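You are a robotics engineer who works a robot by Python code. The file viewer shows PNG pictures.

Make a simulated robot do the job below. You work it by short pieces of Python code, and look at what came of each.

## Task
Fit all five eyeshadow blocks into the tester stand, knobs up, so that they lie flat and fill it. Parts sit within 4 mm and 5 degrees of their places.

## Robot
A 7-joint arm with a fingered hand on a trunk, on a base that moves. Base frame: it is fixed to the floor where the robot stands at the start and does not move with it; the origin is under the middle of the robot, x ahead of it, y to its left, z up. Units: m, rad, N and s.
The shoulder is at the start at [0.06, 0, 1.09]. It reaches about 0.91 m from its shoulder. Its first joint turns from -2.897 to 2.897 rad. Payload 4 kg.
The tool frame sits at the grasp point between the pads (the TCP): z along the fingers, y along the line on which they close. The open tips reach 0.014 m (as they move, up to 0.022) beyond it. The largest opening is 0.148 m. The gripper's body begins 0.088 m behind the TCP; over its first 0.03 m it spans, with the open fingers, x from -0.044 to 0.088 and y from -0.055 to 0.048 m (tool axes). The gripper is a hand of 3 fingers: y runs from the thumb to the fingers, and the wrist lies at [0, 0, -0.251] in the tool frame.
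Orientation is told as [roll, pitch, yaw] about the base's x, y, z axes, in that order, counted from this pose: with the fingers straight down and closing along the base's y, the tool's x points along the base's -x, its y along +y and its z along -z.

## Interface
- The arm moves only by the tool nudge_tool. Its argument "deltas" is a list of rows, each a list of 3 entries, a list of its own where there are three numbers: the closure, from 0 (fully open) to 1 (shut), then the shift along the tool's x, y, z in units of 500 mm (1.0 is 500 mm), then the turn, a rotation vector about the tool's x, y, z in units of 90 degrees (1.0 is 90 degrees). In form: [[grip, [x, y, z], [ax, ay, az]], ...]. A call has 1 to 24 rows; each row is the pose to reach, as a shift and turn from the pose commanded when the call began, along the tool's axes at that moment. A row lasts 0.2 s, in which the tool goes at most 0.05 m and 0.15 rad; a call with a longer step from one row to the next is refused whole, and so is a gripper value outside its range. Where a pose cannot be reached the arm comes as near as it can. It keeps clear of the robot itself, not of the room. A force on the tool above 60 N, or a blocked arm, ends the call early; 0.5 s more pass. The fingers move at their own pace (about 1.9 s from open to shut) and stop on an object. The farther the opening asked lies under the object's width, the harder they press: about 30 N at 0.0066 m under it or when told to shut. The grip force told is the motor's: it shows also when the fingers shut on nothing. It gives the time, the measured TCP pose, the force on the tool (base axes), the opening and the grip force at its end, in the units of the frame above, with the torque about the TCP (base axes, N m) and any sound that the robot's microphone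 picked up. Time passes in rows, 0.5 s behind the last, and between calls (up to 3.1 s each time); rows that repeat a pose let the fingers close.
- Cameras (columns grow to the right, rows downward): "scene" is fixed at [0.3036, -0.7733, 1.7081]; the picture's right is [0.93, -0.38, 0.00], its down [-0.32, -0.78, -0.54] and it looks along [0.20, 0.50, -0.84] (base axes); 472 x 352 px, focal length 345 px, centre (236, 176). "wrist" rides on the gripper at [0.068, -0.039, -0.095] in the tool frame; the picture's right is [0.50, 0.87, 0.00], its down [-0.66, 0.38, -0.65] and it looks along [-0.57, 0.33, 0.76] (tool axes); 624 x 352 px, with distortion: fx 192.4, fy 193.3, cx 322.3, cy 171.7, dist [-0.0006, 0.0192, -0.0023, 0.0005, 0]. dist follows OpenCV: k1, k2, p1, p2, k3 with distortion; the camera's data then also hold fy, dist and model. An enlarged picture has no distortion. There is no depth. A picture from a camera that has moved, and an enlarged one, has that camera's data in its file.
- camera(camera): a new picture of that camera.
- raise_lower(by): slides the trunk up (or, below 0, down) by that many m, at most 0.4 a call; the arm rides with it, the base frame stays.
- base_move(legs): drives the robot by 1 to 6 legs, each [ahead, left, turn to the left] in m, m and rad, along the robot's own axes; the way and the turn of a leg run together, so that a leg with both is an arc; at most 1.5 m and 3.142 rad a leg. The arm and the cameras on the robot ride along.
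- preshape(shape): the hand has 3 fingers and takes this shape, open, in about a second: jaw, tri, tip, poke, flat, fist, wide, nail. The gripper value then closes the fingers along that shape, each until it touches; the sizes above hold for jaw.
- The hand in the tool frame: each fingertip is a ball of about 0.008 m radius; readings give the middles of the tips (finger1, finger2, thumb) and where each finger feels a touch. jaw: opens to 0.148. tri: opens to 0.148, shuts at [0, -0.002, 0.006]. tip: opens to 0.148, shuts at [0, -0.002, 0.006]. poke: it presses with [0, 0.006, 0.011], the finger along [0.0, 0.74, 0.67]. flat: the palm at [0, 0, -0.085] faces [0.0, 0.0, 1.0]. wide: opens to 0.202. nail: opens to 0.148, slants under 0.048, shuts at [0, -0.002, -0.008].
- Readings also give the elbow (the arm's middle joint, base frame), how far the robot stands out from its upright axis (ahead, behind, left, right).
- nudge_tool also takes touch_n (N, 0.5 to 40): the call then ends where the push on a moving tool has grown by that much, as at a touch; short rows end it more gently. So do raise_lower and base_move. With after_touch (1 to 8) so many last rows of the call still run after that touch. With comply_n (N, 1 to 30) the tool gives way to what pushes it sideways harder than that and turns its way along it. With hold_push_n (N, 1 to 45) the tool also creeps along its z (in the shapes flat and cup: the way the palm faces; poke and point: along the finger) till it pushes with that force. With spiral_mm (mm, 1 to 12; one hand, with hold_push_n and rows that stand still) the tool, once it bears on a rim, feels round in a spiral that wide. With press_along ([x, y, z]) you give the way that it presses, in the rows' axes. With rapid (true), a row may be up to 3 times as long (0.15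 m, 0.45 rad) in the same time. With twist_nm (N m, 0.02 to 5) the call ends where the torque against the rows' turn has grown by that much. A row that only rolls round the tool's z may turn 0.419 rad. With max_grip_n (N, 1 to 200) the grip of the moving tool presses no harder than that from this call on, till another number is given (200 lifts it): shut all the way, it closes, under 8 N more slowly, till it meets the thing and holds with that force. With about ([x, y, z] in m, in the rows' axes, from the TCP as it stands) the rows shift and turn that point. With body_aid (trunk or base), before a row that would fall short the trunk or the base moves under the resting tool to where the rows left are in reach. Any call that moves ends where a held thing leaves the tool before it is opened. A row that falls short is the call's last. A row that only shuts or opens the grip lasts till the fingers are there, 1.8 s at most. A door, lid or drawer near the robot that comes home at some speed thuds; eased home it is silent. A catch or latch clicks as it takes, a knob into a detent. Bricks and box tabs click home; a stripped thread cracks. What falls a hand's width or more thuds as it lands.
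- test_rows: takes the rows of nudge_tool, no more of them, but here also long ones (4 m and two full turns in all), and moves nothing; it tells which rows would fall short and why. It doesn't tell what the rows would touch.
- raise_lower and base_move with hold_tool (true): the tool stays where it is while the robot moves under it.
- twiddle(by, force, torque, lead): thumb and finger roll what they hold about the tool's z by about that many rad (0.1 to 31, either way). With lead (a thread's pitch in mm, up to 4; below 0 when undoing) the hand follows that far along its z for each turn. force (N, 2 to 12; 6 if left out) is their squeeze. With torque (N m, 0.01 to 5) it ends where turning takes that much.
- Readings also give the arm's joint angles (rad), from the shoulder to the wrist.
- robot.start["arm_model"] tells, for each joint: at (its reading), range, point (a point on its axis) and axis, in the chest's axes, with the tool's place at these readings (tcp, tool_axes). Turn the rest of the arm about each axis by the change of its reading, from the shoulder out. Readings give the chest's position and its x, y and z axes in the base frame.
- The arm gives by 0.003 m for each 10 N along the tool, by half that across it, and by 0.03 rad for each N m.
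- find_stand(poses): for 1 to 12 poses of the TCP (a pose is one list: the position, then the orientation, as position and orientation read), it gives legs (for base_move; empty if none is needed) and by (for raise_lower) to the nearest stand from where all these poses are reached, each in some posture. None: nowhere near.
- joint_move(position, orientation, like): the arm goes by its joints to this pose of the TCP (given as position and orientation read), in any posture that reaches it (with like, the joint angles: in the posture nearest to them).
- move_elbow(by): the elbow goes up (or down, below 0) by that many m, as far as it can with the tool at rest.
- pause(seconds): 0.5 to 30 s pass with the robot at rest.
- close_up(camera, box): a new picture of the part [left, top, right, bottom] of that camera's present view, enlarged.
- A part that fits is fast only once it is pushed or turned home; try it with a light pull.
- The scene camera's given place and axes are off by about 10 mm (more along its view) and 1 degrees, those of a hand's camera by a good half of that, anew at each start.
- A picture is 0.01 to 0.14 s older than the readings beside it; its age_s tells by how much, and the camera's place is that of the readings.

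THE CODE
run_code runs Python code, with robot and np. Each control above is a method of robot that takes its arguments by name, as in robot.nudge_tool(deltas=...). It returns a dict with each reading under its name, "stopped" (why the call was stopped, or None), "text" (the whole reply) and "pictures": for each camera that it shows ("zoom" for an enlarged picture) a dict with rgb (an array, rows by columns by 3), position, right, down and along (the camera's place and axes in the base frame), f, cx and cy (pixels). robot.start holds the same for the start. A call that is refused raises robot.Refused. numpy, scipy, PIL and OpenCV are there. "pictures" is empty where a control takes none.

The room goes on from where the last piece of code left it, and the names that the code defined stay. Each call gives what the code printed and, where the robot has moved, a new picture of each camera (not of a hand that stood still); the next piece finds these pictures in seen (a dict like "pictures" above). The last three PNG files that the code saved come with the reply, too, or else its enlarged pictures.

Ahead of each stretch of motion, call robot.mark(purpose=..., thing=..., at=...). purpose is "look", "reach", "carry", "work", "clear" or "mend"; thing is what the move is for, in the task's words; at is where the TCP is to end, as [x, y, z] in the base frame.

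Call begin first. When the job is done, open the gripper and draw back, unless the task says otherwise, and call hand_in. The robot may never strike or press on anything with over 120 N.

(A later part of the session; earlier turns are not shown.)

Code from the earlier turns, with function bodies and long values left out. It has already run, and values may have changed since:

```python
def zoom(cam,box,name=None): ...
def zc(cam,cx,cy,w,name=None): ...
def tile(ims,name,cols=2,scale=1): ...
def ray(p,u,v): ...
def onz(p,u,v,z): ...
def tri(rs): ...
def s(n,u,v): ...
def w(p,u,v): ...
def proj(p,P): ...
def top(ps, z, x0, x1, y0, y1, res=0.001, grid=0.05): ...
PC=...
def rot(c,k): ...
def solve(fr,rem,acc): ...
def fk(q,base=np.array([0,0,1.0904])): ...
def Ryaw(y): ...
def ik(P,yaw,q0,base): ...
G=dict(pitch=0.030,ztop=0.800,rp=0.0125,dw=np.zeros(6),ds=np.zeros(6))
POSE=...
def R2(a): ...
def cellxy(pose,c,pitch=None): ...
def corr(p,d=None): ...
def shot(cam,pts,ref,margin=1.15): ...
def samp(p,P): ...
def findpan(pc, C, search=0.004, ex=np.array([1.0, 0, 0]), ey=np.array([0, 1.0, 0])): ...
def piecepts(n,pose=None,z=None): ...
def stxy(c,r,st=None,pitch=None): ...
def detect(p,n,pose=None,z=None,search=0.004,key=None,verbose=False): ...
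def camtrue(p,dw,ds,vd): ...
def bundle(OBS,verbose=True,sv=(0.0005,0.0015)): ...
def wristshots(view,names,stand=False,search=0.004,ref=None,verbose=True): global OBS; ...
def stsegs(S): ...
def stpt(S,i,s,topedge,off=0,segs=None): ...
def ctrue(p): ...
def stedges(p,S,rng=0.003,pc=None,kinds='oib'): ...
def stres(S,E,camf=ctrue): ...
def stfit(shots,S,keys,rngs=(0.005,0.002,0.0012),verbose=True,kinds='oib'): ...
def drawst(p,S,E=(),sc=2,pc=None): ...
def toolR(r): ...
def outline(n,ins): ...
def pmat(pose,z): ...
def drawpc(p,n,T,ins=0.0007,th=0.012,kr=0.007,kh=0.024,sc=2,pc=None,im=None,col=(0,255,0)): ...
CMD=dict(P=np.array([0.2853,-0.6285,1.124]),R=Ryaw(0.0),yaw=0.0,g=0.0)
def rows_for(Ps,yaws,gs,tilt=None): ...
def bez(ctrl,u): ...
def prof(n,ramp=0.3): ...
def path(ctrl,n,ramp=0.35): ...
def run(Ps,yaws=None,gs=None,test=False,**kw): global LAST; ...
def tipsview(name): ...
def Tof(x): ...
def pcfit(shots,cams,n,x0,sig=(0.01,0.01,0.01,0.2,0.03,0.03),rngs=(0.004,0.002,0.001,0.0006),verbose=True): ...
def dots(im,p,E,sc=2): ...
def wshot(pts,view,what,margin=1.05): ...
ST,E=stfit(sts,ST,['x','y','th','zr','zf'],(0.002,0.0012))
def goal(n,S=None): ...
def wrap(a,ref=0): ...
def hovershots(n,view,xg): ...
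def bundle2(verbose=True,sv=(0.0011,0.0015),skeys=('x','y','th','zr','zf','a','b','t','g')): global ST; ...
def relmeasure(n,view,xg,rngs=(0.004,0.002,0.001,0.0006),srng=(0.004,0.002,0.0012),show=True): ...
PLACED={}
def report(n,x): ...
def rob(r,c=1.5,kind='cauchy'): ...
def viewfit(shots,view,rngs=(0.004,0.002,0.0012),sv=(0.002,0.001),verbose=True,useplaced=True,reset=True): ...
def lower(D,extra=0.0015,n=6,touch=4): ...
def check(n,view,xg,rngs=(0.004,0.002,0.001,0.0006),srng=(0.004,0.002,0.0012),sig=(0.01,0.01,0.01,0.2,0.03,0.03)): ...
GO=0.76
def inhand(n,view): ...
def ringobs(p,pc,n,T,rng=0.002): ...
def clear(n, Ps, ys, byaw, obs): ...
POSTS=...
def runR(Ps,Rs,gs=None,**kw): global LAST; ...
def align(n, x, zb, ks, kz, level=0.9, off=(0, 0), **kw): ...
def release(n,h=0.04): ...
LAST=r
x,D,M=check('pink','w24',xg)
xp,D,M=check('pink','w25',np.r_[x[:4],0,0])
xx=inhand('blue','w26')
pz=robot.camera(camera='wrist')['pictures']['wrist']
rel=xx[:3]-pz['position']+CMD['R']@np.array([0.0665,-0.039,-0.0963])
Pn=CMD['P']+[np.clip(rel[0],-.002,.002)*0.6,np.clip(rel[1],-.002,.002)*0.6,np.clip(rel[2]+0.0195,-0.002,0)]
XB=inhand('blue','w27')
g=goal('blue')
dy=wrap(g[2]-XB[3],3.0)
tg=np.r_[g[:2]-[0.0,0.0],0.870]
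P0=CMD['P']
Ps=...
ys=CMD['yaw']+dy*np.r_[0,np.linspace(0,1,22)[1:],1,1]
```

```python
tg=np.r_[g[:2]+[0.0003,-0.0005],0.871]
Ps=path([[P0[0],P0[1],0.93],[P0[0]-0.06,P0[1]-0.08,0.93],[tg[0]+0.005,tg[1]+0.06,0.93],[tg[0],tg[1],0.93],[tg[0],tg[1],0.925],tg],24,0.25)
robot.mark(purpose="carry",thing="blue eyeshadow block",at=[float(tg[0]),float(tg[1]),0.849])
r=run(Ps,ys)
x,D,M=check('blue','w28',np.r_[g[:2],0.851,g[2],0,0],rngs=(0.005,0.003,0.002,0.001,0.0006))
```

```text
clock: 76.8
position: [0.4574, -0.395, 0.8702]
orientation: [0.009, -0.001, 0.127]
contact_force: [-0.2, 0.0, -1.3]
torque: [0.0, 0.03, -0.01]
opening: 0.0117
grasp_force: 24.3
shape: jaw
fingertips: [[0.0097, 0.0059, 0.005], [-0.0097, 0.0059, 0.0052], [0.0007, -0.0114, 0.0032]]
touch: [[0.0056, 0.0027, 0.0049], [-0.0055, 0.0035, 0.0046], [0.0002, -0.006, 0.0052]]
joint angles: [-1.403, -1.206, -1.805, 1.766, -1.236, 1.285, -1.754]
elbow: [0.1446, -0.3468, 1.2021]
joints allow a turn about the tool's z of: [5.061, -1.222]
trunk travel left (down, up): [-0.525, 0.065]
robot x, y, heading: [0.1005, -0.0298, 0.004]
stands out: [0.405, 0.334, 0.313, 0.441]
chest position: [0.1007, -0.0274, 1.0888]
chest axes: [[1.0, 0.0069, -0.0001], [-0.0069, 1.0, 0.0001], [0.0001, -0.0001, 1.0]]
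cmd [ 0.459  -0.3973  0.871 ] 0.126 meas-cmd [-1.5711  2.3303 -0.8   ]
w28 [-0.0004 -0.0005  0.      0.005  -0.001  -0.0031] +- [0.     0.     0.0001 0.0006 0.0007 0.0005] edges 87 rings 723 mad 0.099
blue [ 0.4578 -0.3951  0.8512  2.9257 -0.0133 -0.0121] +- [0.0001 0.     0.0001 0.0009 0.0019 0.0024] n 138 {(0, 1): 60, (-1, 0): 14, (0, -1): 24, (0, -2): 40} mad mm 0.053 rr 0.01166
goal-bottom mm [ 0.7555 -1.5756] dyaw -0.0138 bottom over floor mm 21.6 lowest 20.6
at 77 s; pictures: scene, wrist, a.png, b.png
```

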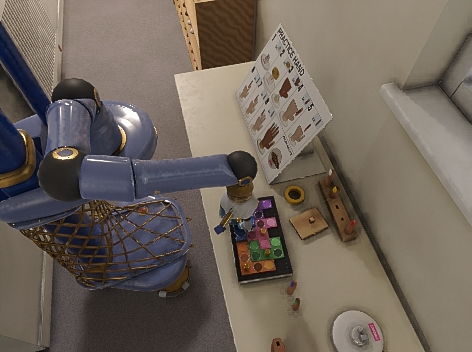

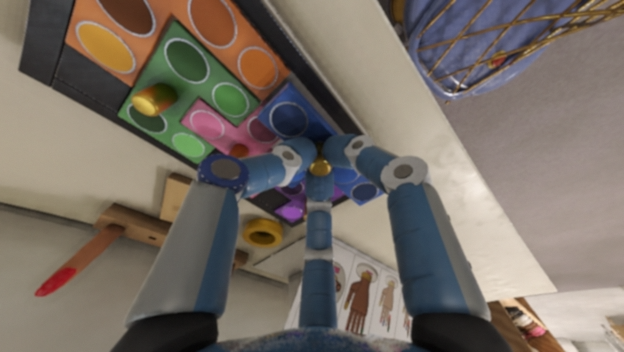

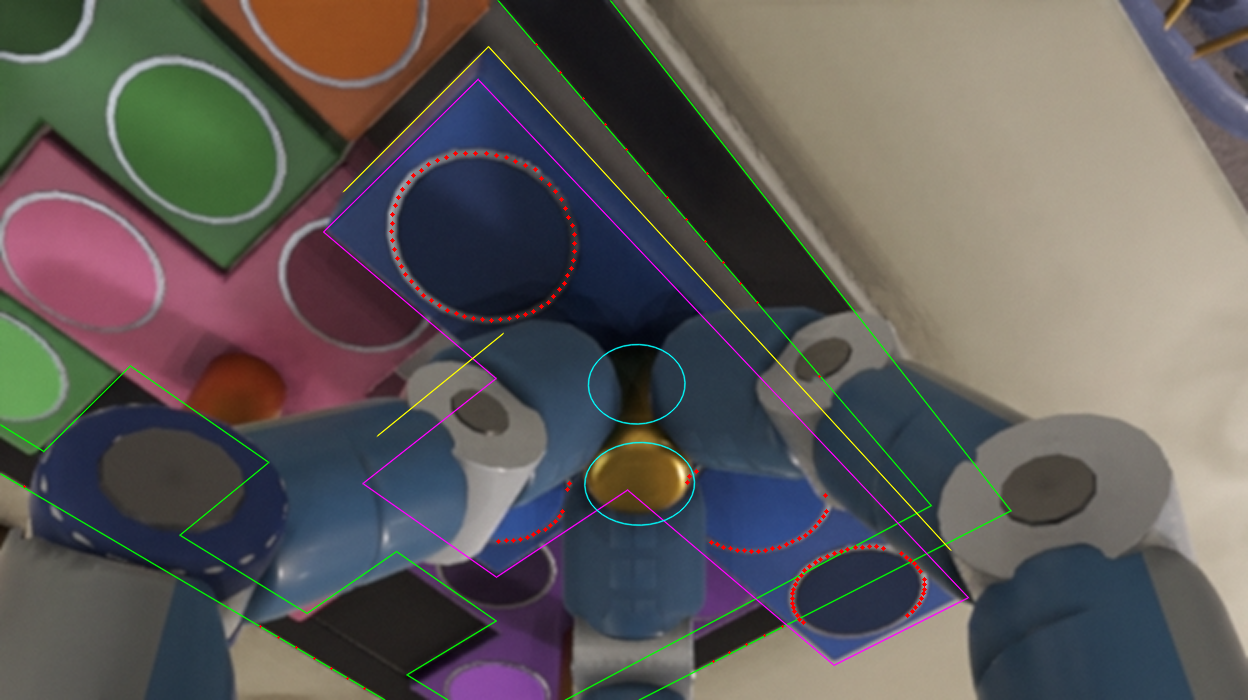

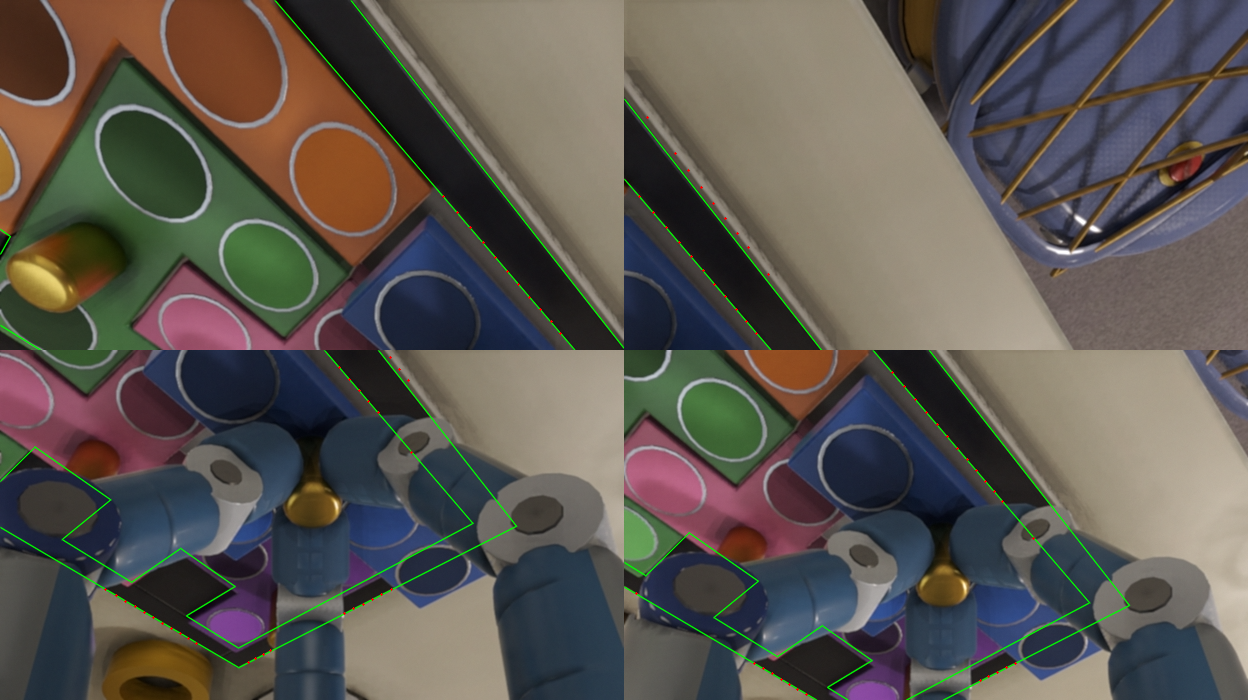

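```python
r,xg=align('blue',x,0.0148,[.4,.85,1],[.25,.75,1],level=0.5,off=(0.0,0.0003))
x,D,M=check('blue','w29',xg,rngs=(0.003,0.002,0.001,0.0006))
```

```text
clock: 77.7
position: [0.4575, -0.3958, 0.8646]
orientation: [0.013, 0.006, 0.117]
contact_force: [-0.5, 0.0, -1.1]
torque: [0.0, 0.0, -0.02]
opening: 0.0117
grasp_force: 23.6
shape: jaw
fingertips: [[0.0097, 0.0059, 0.005], [-0.0097, 0.0059, 0.0052], [0.0007, -0.0114, 0.0032]]
touch: [[0.0065, 0.0031, 0.0044], [-0.0057, 0.0041, 0.0052], [-0.0001, -0.0053, 0.0051]]
joint angles: [-1.421, -1.218, -1.82, 1.747, -1.239, 1.286, -1.751]
elbow: [0.1508, -0.3463, 1.1993]
joints allow a turn about the tool's z of: [5.061, -1.222]
trunk travel left (down, up): [-0.525, 0.065]
robot x, y, heading: [0.1005, -0.0298, 0.004]
stands out: [0.408, 0.334, 0.312, 0.442]
chest position: [0.1008, -0.0274, 1.0888]
chest axes: [[1.0, 0.0069, -0.0002], [-0.0069, 1.0, 0.0002], [0.0002, -0.0002, 1.0]]
cmd [ 0.4599 -0.3988  0.8642] 0.1123
w29 [-0.0007 -0.0014  0.0005  0.0039 -0.001  -0.0023] +- [0.     0.     0.0001 0.0006 0.0007 0.0005] edges 85 rings 720 mad 0.101
blue [ 0.4595 -0.397   0.8447  2.9136 -0.0061 -0.0029] +- [0.0001 0.     0.0001 0.0009 0.0018 0.0024] n 138 {(0, 1): 60, (-1, 0): 13, (0, -1): 24, (0, -2): 41} mad mm 0.050 rr 0.01166
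goal-bottom mm [-0.8642  0.1932] dyaw -0.0016 bottom over floor mm 15.1 lowest 14.6
at 78 s; pictures: scene, wrist, a.png, b.png
```

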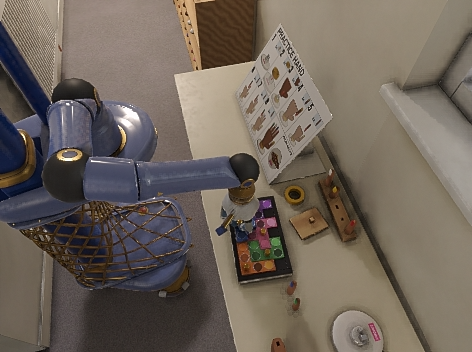

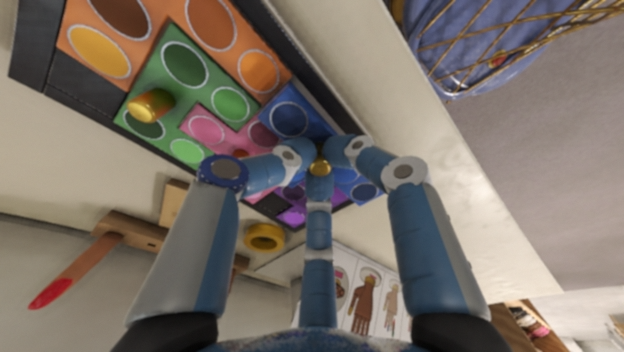

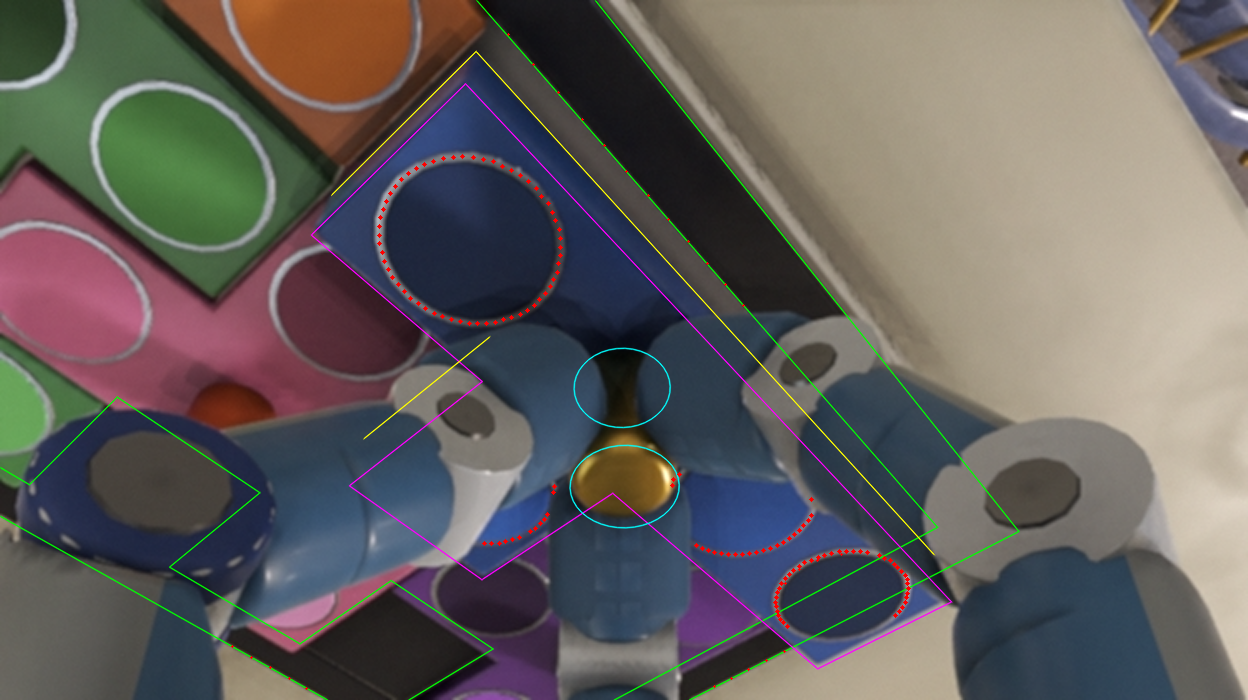

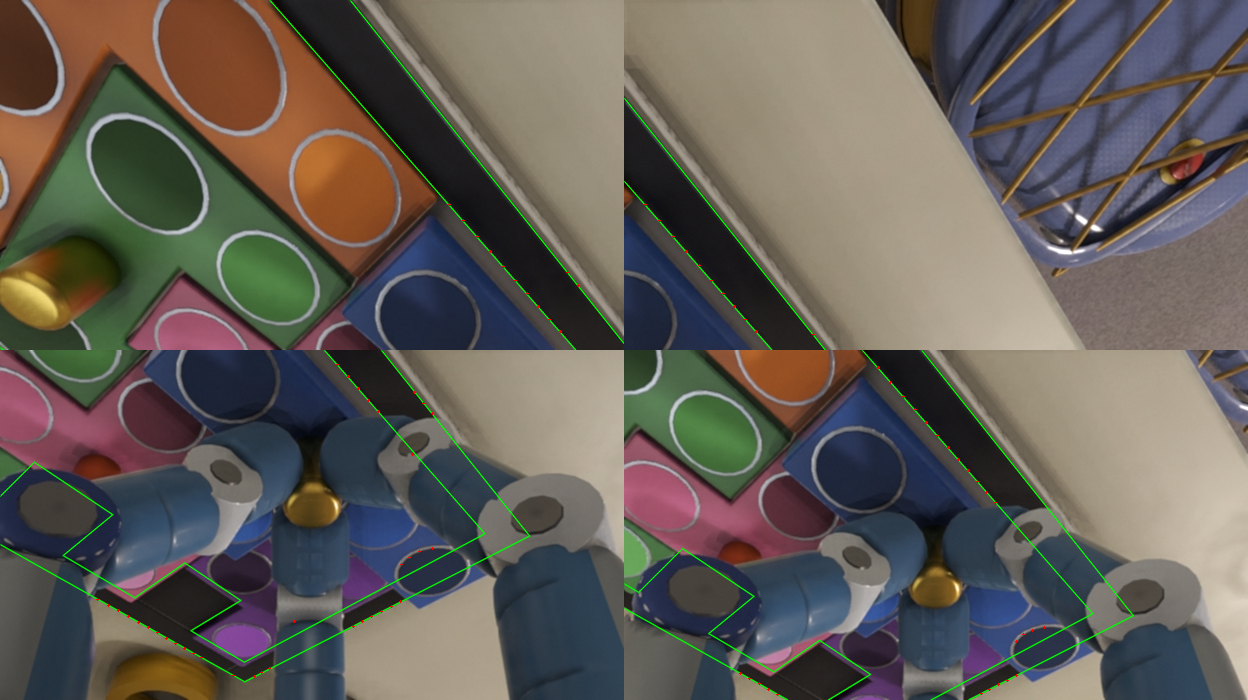

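```python
shots=M['bs']+[M['a']]
loc=lambda n,xx_:R2(ST['th']).T@(xx_[:2]-goal(n)[:2])*1000
for n in PLACED:
    xn,_=pcfit(shots,[ctrue(p) for p in shots],n,PLACED[n],sig=(.005,.005,.0001,.05,.001,.001),rngs=(0.002,0.001,0.0006),verbose=False)
    print(n,'off its place (stand axes) mm',loc(n,xn),'earlier',loc(n,PLACED[n]),'yaw',round(wrap(xn[3]-goal(n)[2]),4))
print('blue',loc('blue',x))
```

```text
green off its place (stand axes) mm [-0.2468  0.4693] earlier [-0.7412  0.7934] yaw -0.0153
purple off its place (stand axes) mm [-0.3997 -0.8469] earlier [ 0.1649 -0.306 ] yaw -0.0042
orange off its place (stand axes) mm [-1.1963  0.6407] earlier [-1.1872  0.953 ] yaw -0.003
pink off its place (stand axes) mm [0.9892 0.3062] earlier [ 0.0688 -0.0465] yaw -0.0053
blue [0.8356 0.0716]
at 78 s; pictures: none, as the robot has not moved
```

```python
z0=LAST['position'][2]
r,xg=align('blue',x,-0.002,[.9,1,1,1,1,1,1,1],[.06,.16,.3,.45,.6,.75,.88,1],level=0,off=(0.0,0.0001),touch_n=4)
xg[2]=x[2]+r['position'][2]-z0
x,D,M=check('blue','w30',xg)
```

```text
clock: 80.1
position: [0.4565, -0.3975, 0.8484]
orientation: [0.011, 0.007, 0.107]
contact_force: [0.0, -0.1, 1.4]
torque: [-0.01, -0.01, 0.02]
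opening: 0.0119
grasp_force: 24.3
shape: jaw
fingertips: [[0.0097, 0.0059, 0.005], [-0.0097, 0.0059, 0.0052], [0.0007, -0.0114, 0.0032]]
touch: [[0.0063, 0.0029, 0.0054], [-0.0058, 0.0047, 0.0048], [0.0004, -0.0062, 0.0049]]
joint angles: [-1.442, -1.187, -1.899, 1.754, -1.215, 1.208, -1.752]
elbow: [0.1554, -0.3425, 1.2058]
joints allow a turn about the tool's z of: [5.061, -1.222]
trunk travel left (down, up): [-0.525, 0.065]
robot x, y, heading: [0.1005, -0.0298, 0.004]
stands out: [0.406, 0.334, 0.313, 0.442]
chest position: [0.1005, -0.0273, 1.0893]
chest axes: [[1.0, 0.0069, 0.0], [-0.0069, 1.0, 0.0], [0.0, 0.0, 1.0]]
stopped in row 8: the force on the tool changed by as much as was asked; the commanded pose now lies on the row's line, as far along as the tool got
cmd [ 0.459  -0.3985  0.8484] 0.1107
w30 [-0.0007 -0.0004  0.      0.0006 -0.0012 -0.0038] +- [0.0001 0.     0.0001 0.0007 0.0007 0.0005] edges 32 rings 660 mad 0.051
blue [ 0.4581 -0.3965  0.8295  2.9011 -0.0047  0.0018] +- [0.0001 0.     0.0001 0.0009 0.0017 0.0024] n 141 {(0, 1): 60, (-1, 0): 12, (0, -1): 25, (0, -2): 44} mad mm 0.053 rr 0.01166
goal-bottom mm [ 0.5741 -0.2387] dyaw 0.0109 bottom over floor mm -0.1 lowest -0.5
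at 80 s; pictures: scene, wrist, a.png, b.png
```

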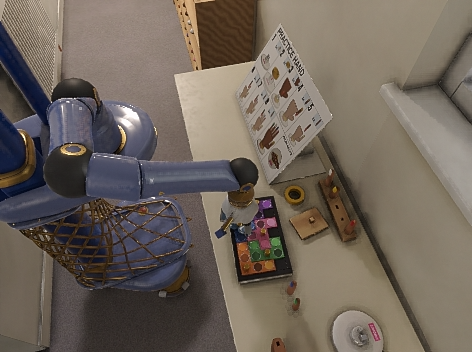

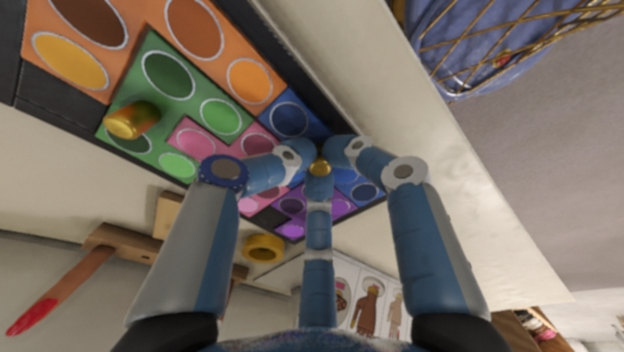

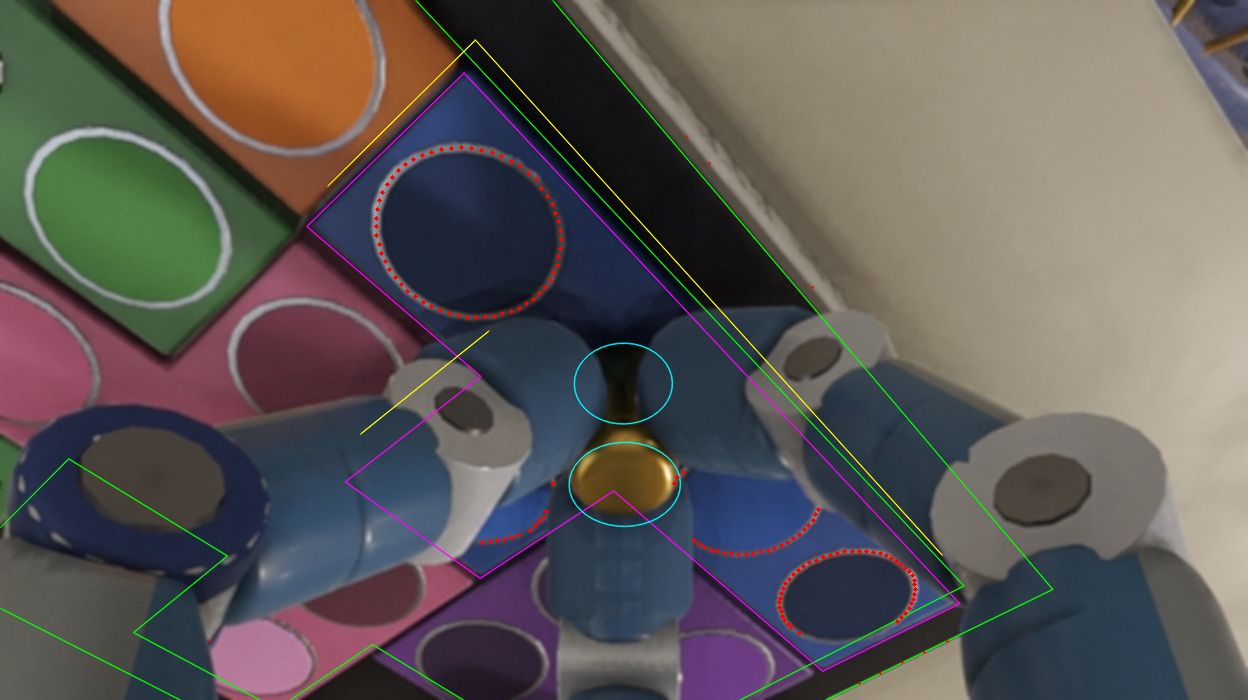

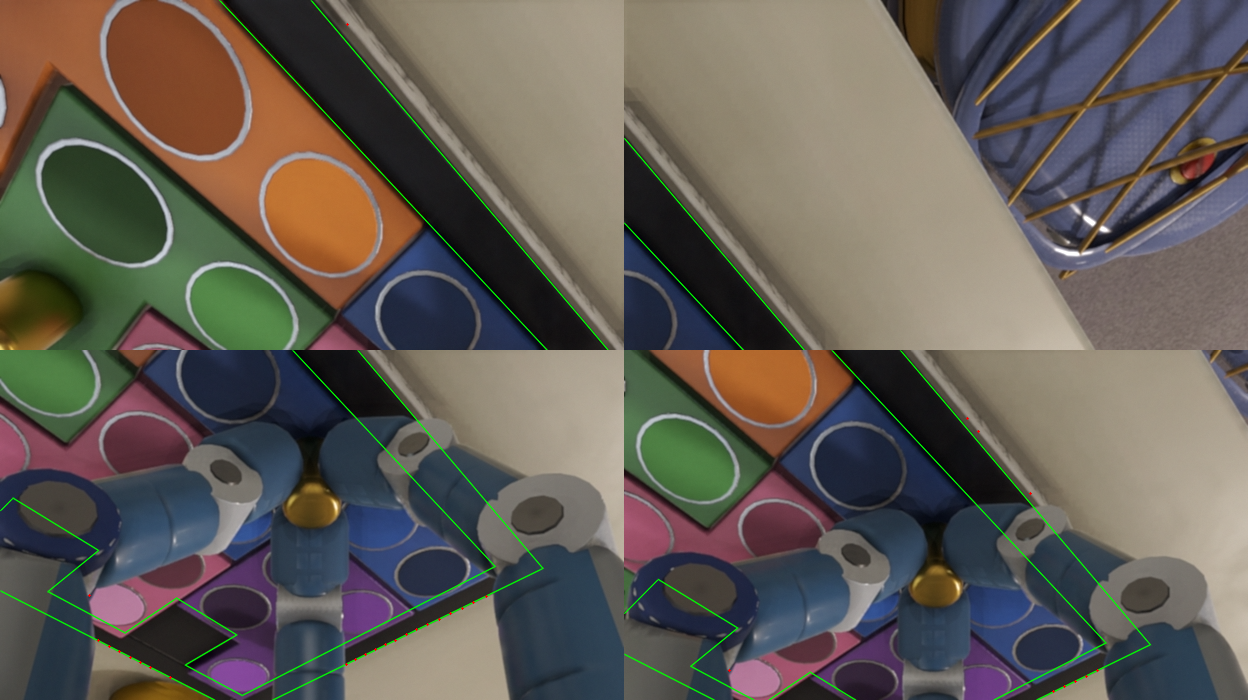

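```python
P0=CMD['P'].copy();end=np.array([0.37,-0.36,1.02])
robot.mark(purpose="clear",thing="blue eyeshadow block",at=[float(v) for v in end])
Ps=np.vstack([P0,path([P0+[0,0,0.07],P0+[0,0,0.13],end],11,0.35)])
gs=np.array([GO]+[GO if P[2]<0.90 else 0.0 for P in Ps[1:]]);k=np.where(gs==0)[0];gs[k]=np.maximum(0,GO-0.13*(np.arange(len(k))+1));gs[-1]=0
r=run(Ps,gs=gs)
PLACED['blue']=np.r_[x[:2],G['ztop']+ST['zf']+0.012,x[3],0,0]
sref=robot.camera(camera='scene')['pictures']['scene'];sref['cam']='scene'
fs=[]
for c,rr in[(1.5,0.8),(1.5,3),(1.5,5.2)]:
    p=shot('scene',[np.r_[cellxy([ST['x'],ST['y'],ST['th']],(c-1.5+a_,rr-3+b_),0.03),0.83] for a_ in(-2.4,2.4) for b_ in(-1.6,1.6)],corr(sref),1.0);p['view']='scene0';fs.append(p)
S,E2=stfit(fs,ST,['x','y','th'],(0.002,0.0012),kinds='o')
for n in PLACED:
    xn,E=pcfit(fs,[ctrue(p) for p in fs],n,PLACED[n],sig=(.005,.005,.0002,.05,.002,.002),rngs=(0.002,0.001,0.0006),verbose=False)
    print(n,'scene: off mm',(xn[:2]-goal(n,S)[:2])*1000,'deg',round(np.degrees(wrap(xn[3]-goal(n,S)[2])),2),len(E))
ws=[wshot([np.r_[cellxy([ST['x'],ST['y'],ST['th']],(a_,rr+b_),0.03),0.83] for a_ in(-2.5,2.5) for b_ in(-2.1,2.1)],'w31','stand') for rr in(-1.9,0,1.9)]
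viewfit(ws,'w31')
for n in PLACED:
    xn,E=pcfit(ws,[ctrue(p) for p in ws],n,PLACED[n],rngs=(0.002,0.001,0.0006),verbose=False)
    print(n,'wrist: off mm',(xn[:2]-goal(n)[:2])*1000,'height mm',round((xn[2]-PLACED[n][2])*1000,1),'tilt deg',np.degrees(xn[4:]).round(1),len(E))
tile([zoom('scene',[200,185,320,290])['rgb'],zoom('scene',[200,150,420,352])['rgb']],'a.png',2,1.6)
tile([p['rgb'] for p in ws],'b.png')
```

```text
clock: 84.0
position: [0.3692, -0.3596, 1.0216]
orientation: [0.011, 0.007, 0.107]
contact_force: [-0.3, -0.7, 0.7]
torque: [-0.03, -0.01, 0.01]
opening: 0.1377
grasp_force: 0.1
shape: jaw
fingertips: [[0.0704, 0.0396, 0.0055], [-0.0706, 0.0409, 0.0063], [0.0002, -0.0812, 0.0056]]
joint angles: [-1.033, -0.902, -1.492, 1.929, -0.906, 1.421, -1.88]
elbow: [0.0578, -0.2706, 1.3005]
joints allow a turn about the tool's z of: [5.585, -1.396]
trunk travel left (down, up): [-0.525, 0.065]
robot x, y, heading: [0.1005, -0.0298, 0.004]
stands out: [0.343, 0.334, 0.313, 0.427]
chest position: [0.1006, -0.0273, 1.0893]
chest axes: [[1.0, 0.0069, 0.0], [-0.0069, 1.0, 0.0], [0.0, 0.0, 1.0]]
cmd [ 0.37 -0.36  1.02] 0.1107 meas-cmd [-0.8  0.4  1.6]
151 mad mm 0.047 {'x': 0.49564, 'y': -0.43634, 'th': -0.22979, 'a': 0.0606, 'b': 0.10567, 't': 0.0116, 'zr': 0.01353, 'zf': 0.00613, 'g': 0.00069}
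green scene: off mm [-0.1845  0.5599] deg -0.43 380
purple scene: off mm [-0.189  -0.9979] deg 0.03 379
orange scene: off mm [-0.9018  0.2939] deg 0.04 300
pink scene: off mm [0.9371 0.8268] deg 0.15 386
blue scene: off mm [-1.7137 -2.5823] deg -0.35 479
w31 [-0.0006  0.0007 -0.0005 -0.0004 -0.0019 -0.0029] +- [0.0001 0.0001 0.0001 0.0005 0.0004 0.0003] edges 270 rings 1651 mad 0.146
green wrist: off mm [0.2859 0.5197] height mm -1.1 tilt deg [-0.1 -0.2] 315
purple wrist: off mm [ 0.0161 -0.0196] height mm 0.4 tilt deg [-0.3  0.2] 249
orange wrist: off mm [-0.4047  0.4232] height mm -1.4 tilt deg [-0.2 -0.2] 408
pink wrist: off mm [0.9809 0.1824] height mm -0.6 tilt deg [-0.1 -0.3] 305
blue wrist: off mm [-0.3603  0.2994] height mm -0.6 tilt deg [-0.2 -0.2] 386
at 84 s; pictures: scene, wrist, a.png, b.png
```

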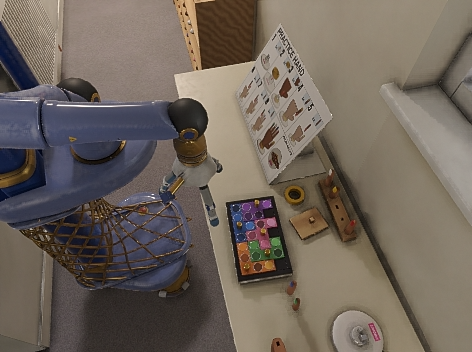

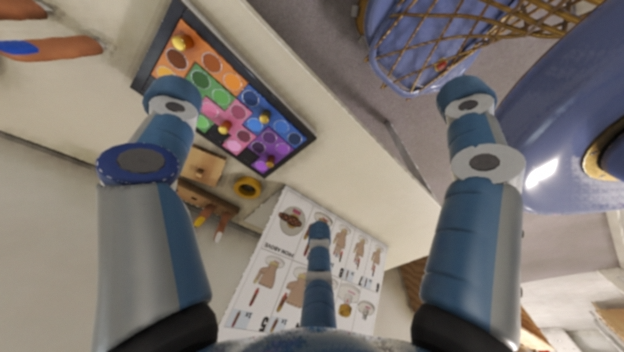

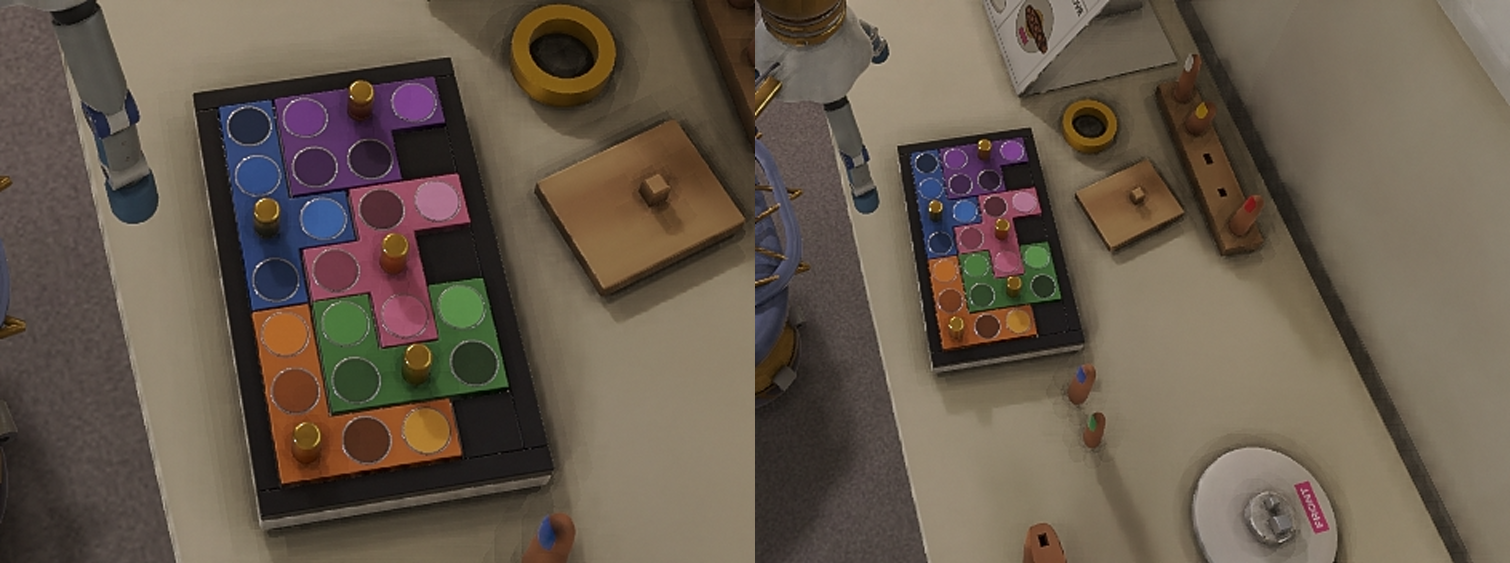

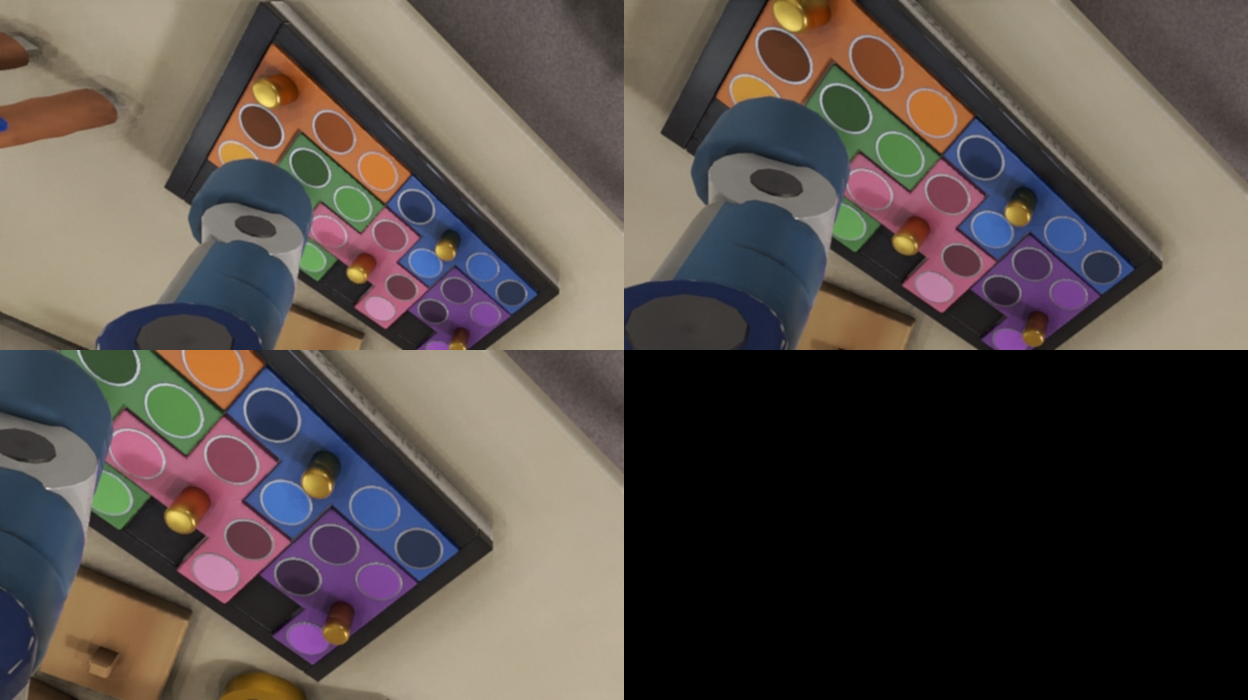

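```python
zt=G['ztop']+ST['zf']+0.012
for n in PLACED:
    out=[]
    for c in PC[n][1:]:
        C=np.r_[cellxy(goal(n),c,0.03),zt];rs=[]
        for grp in(fs,ws):
            best=None
            for p in grp:
                q=findpan(ctrue(p),C,0.003)
                if q and (best is None or q[2]>best[0][2]): best=(q,ctrue(p))
            if best and best[0][2]>0.6: d_=best[0][0]-best[1]['position'];rs.append((best[1]['position'],d_/np.linalg.norm(d_)))
        if len(rs)==2: out.append(np.round((tri(rs)[0]-C)*1000,1).tolist())
    print(n,out)
```

```text
green [[0.0, 0.9, -0.7], [0.2, 0.8, -0.6]]
purple [[0.3, -0.1, -0.1], [0.3, -0.1, 0.0], [0.4, 0.0, -0.2]]
orange [[-0.7, 0.5, -1.0], [-0.8, 0.5, -0.7], [-0.7, 0.5, -0.8]]
pink [[0.7, 0.1, -0.5], [0.6, 0.1, -0.2], [0.4, 0.2, -0.2]]
blue [[-0.6, 0.2, -0.7], [-0.5, 0.0, -0.4], [-0.5, -0.0, -0.2], [-0.3, -0.0, -0.1]]
at 84 s; pictures: none, as the robot has not moved
```

Request:
hand_in()

```text
Handed in.
```

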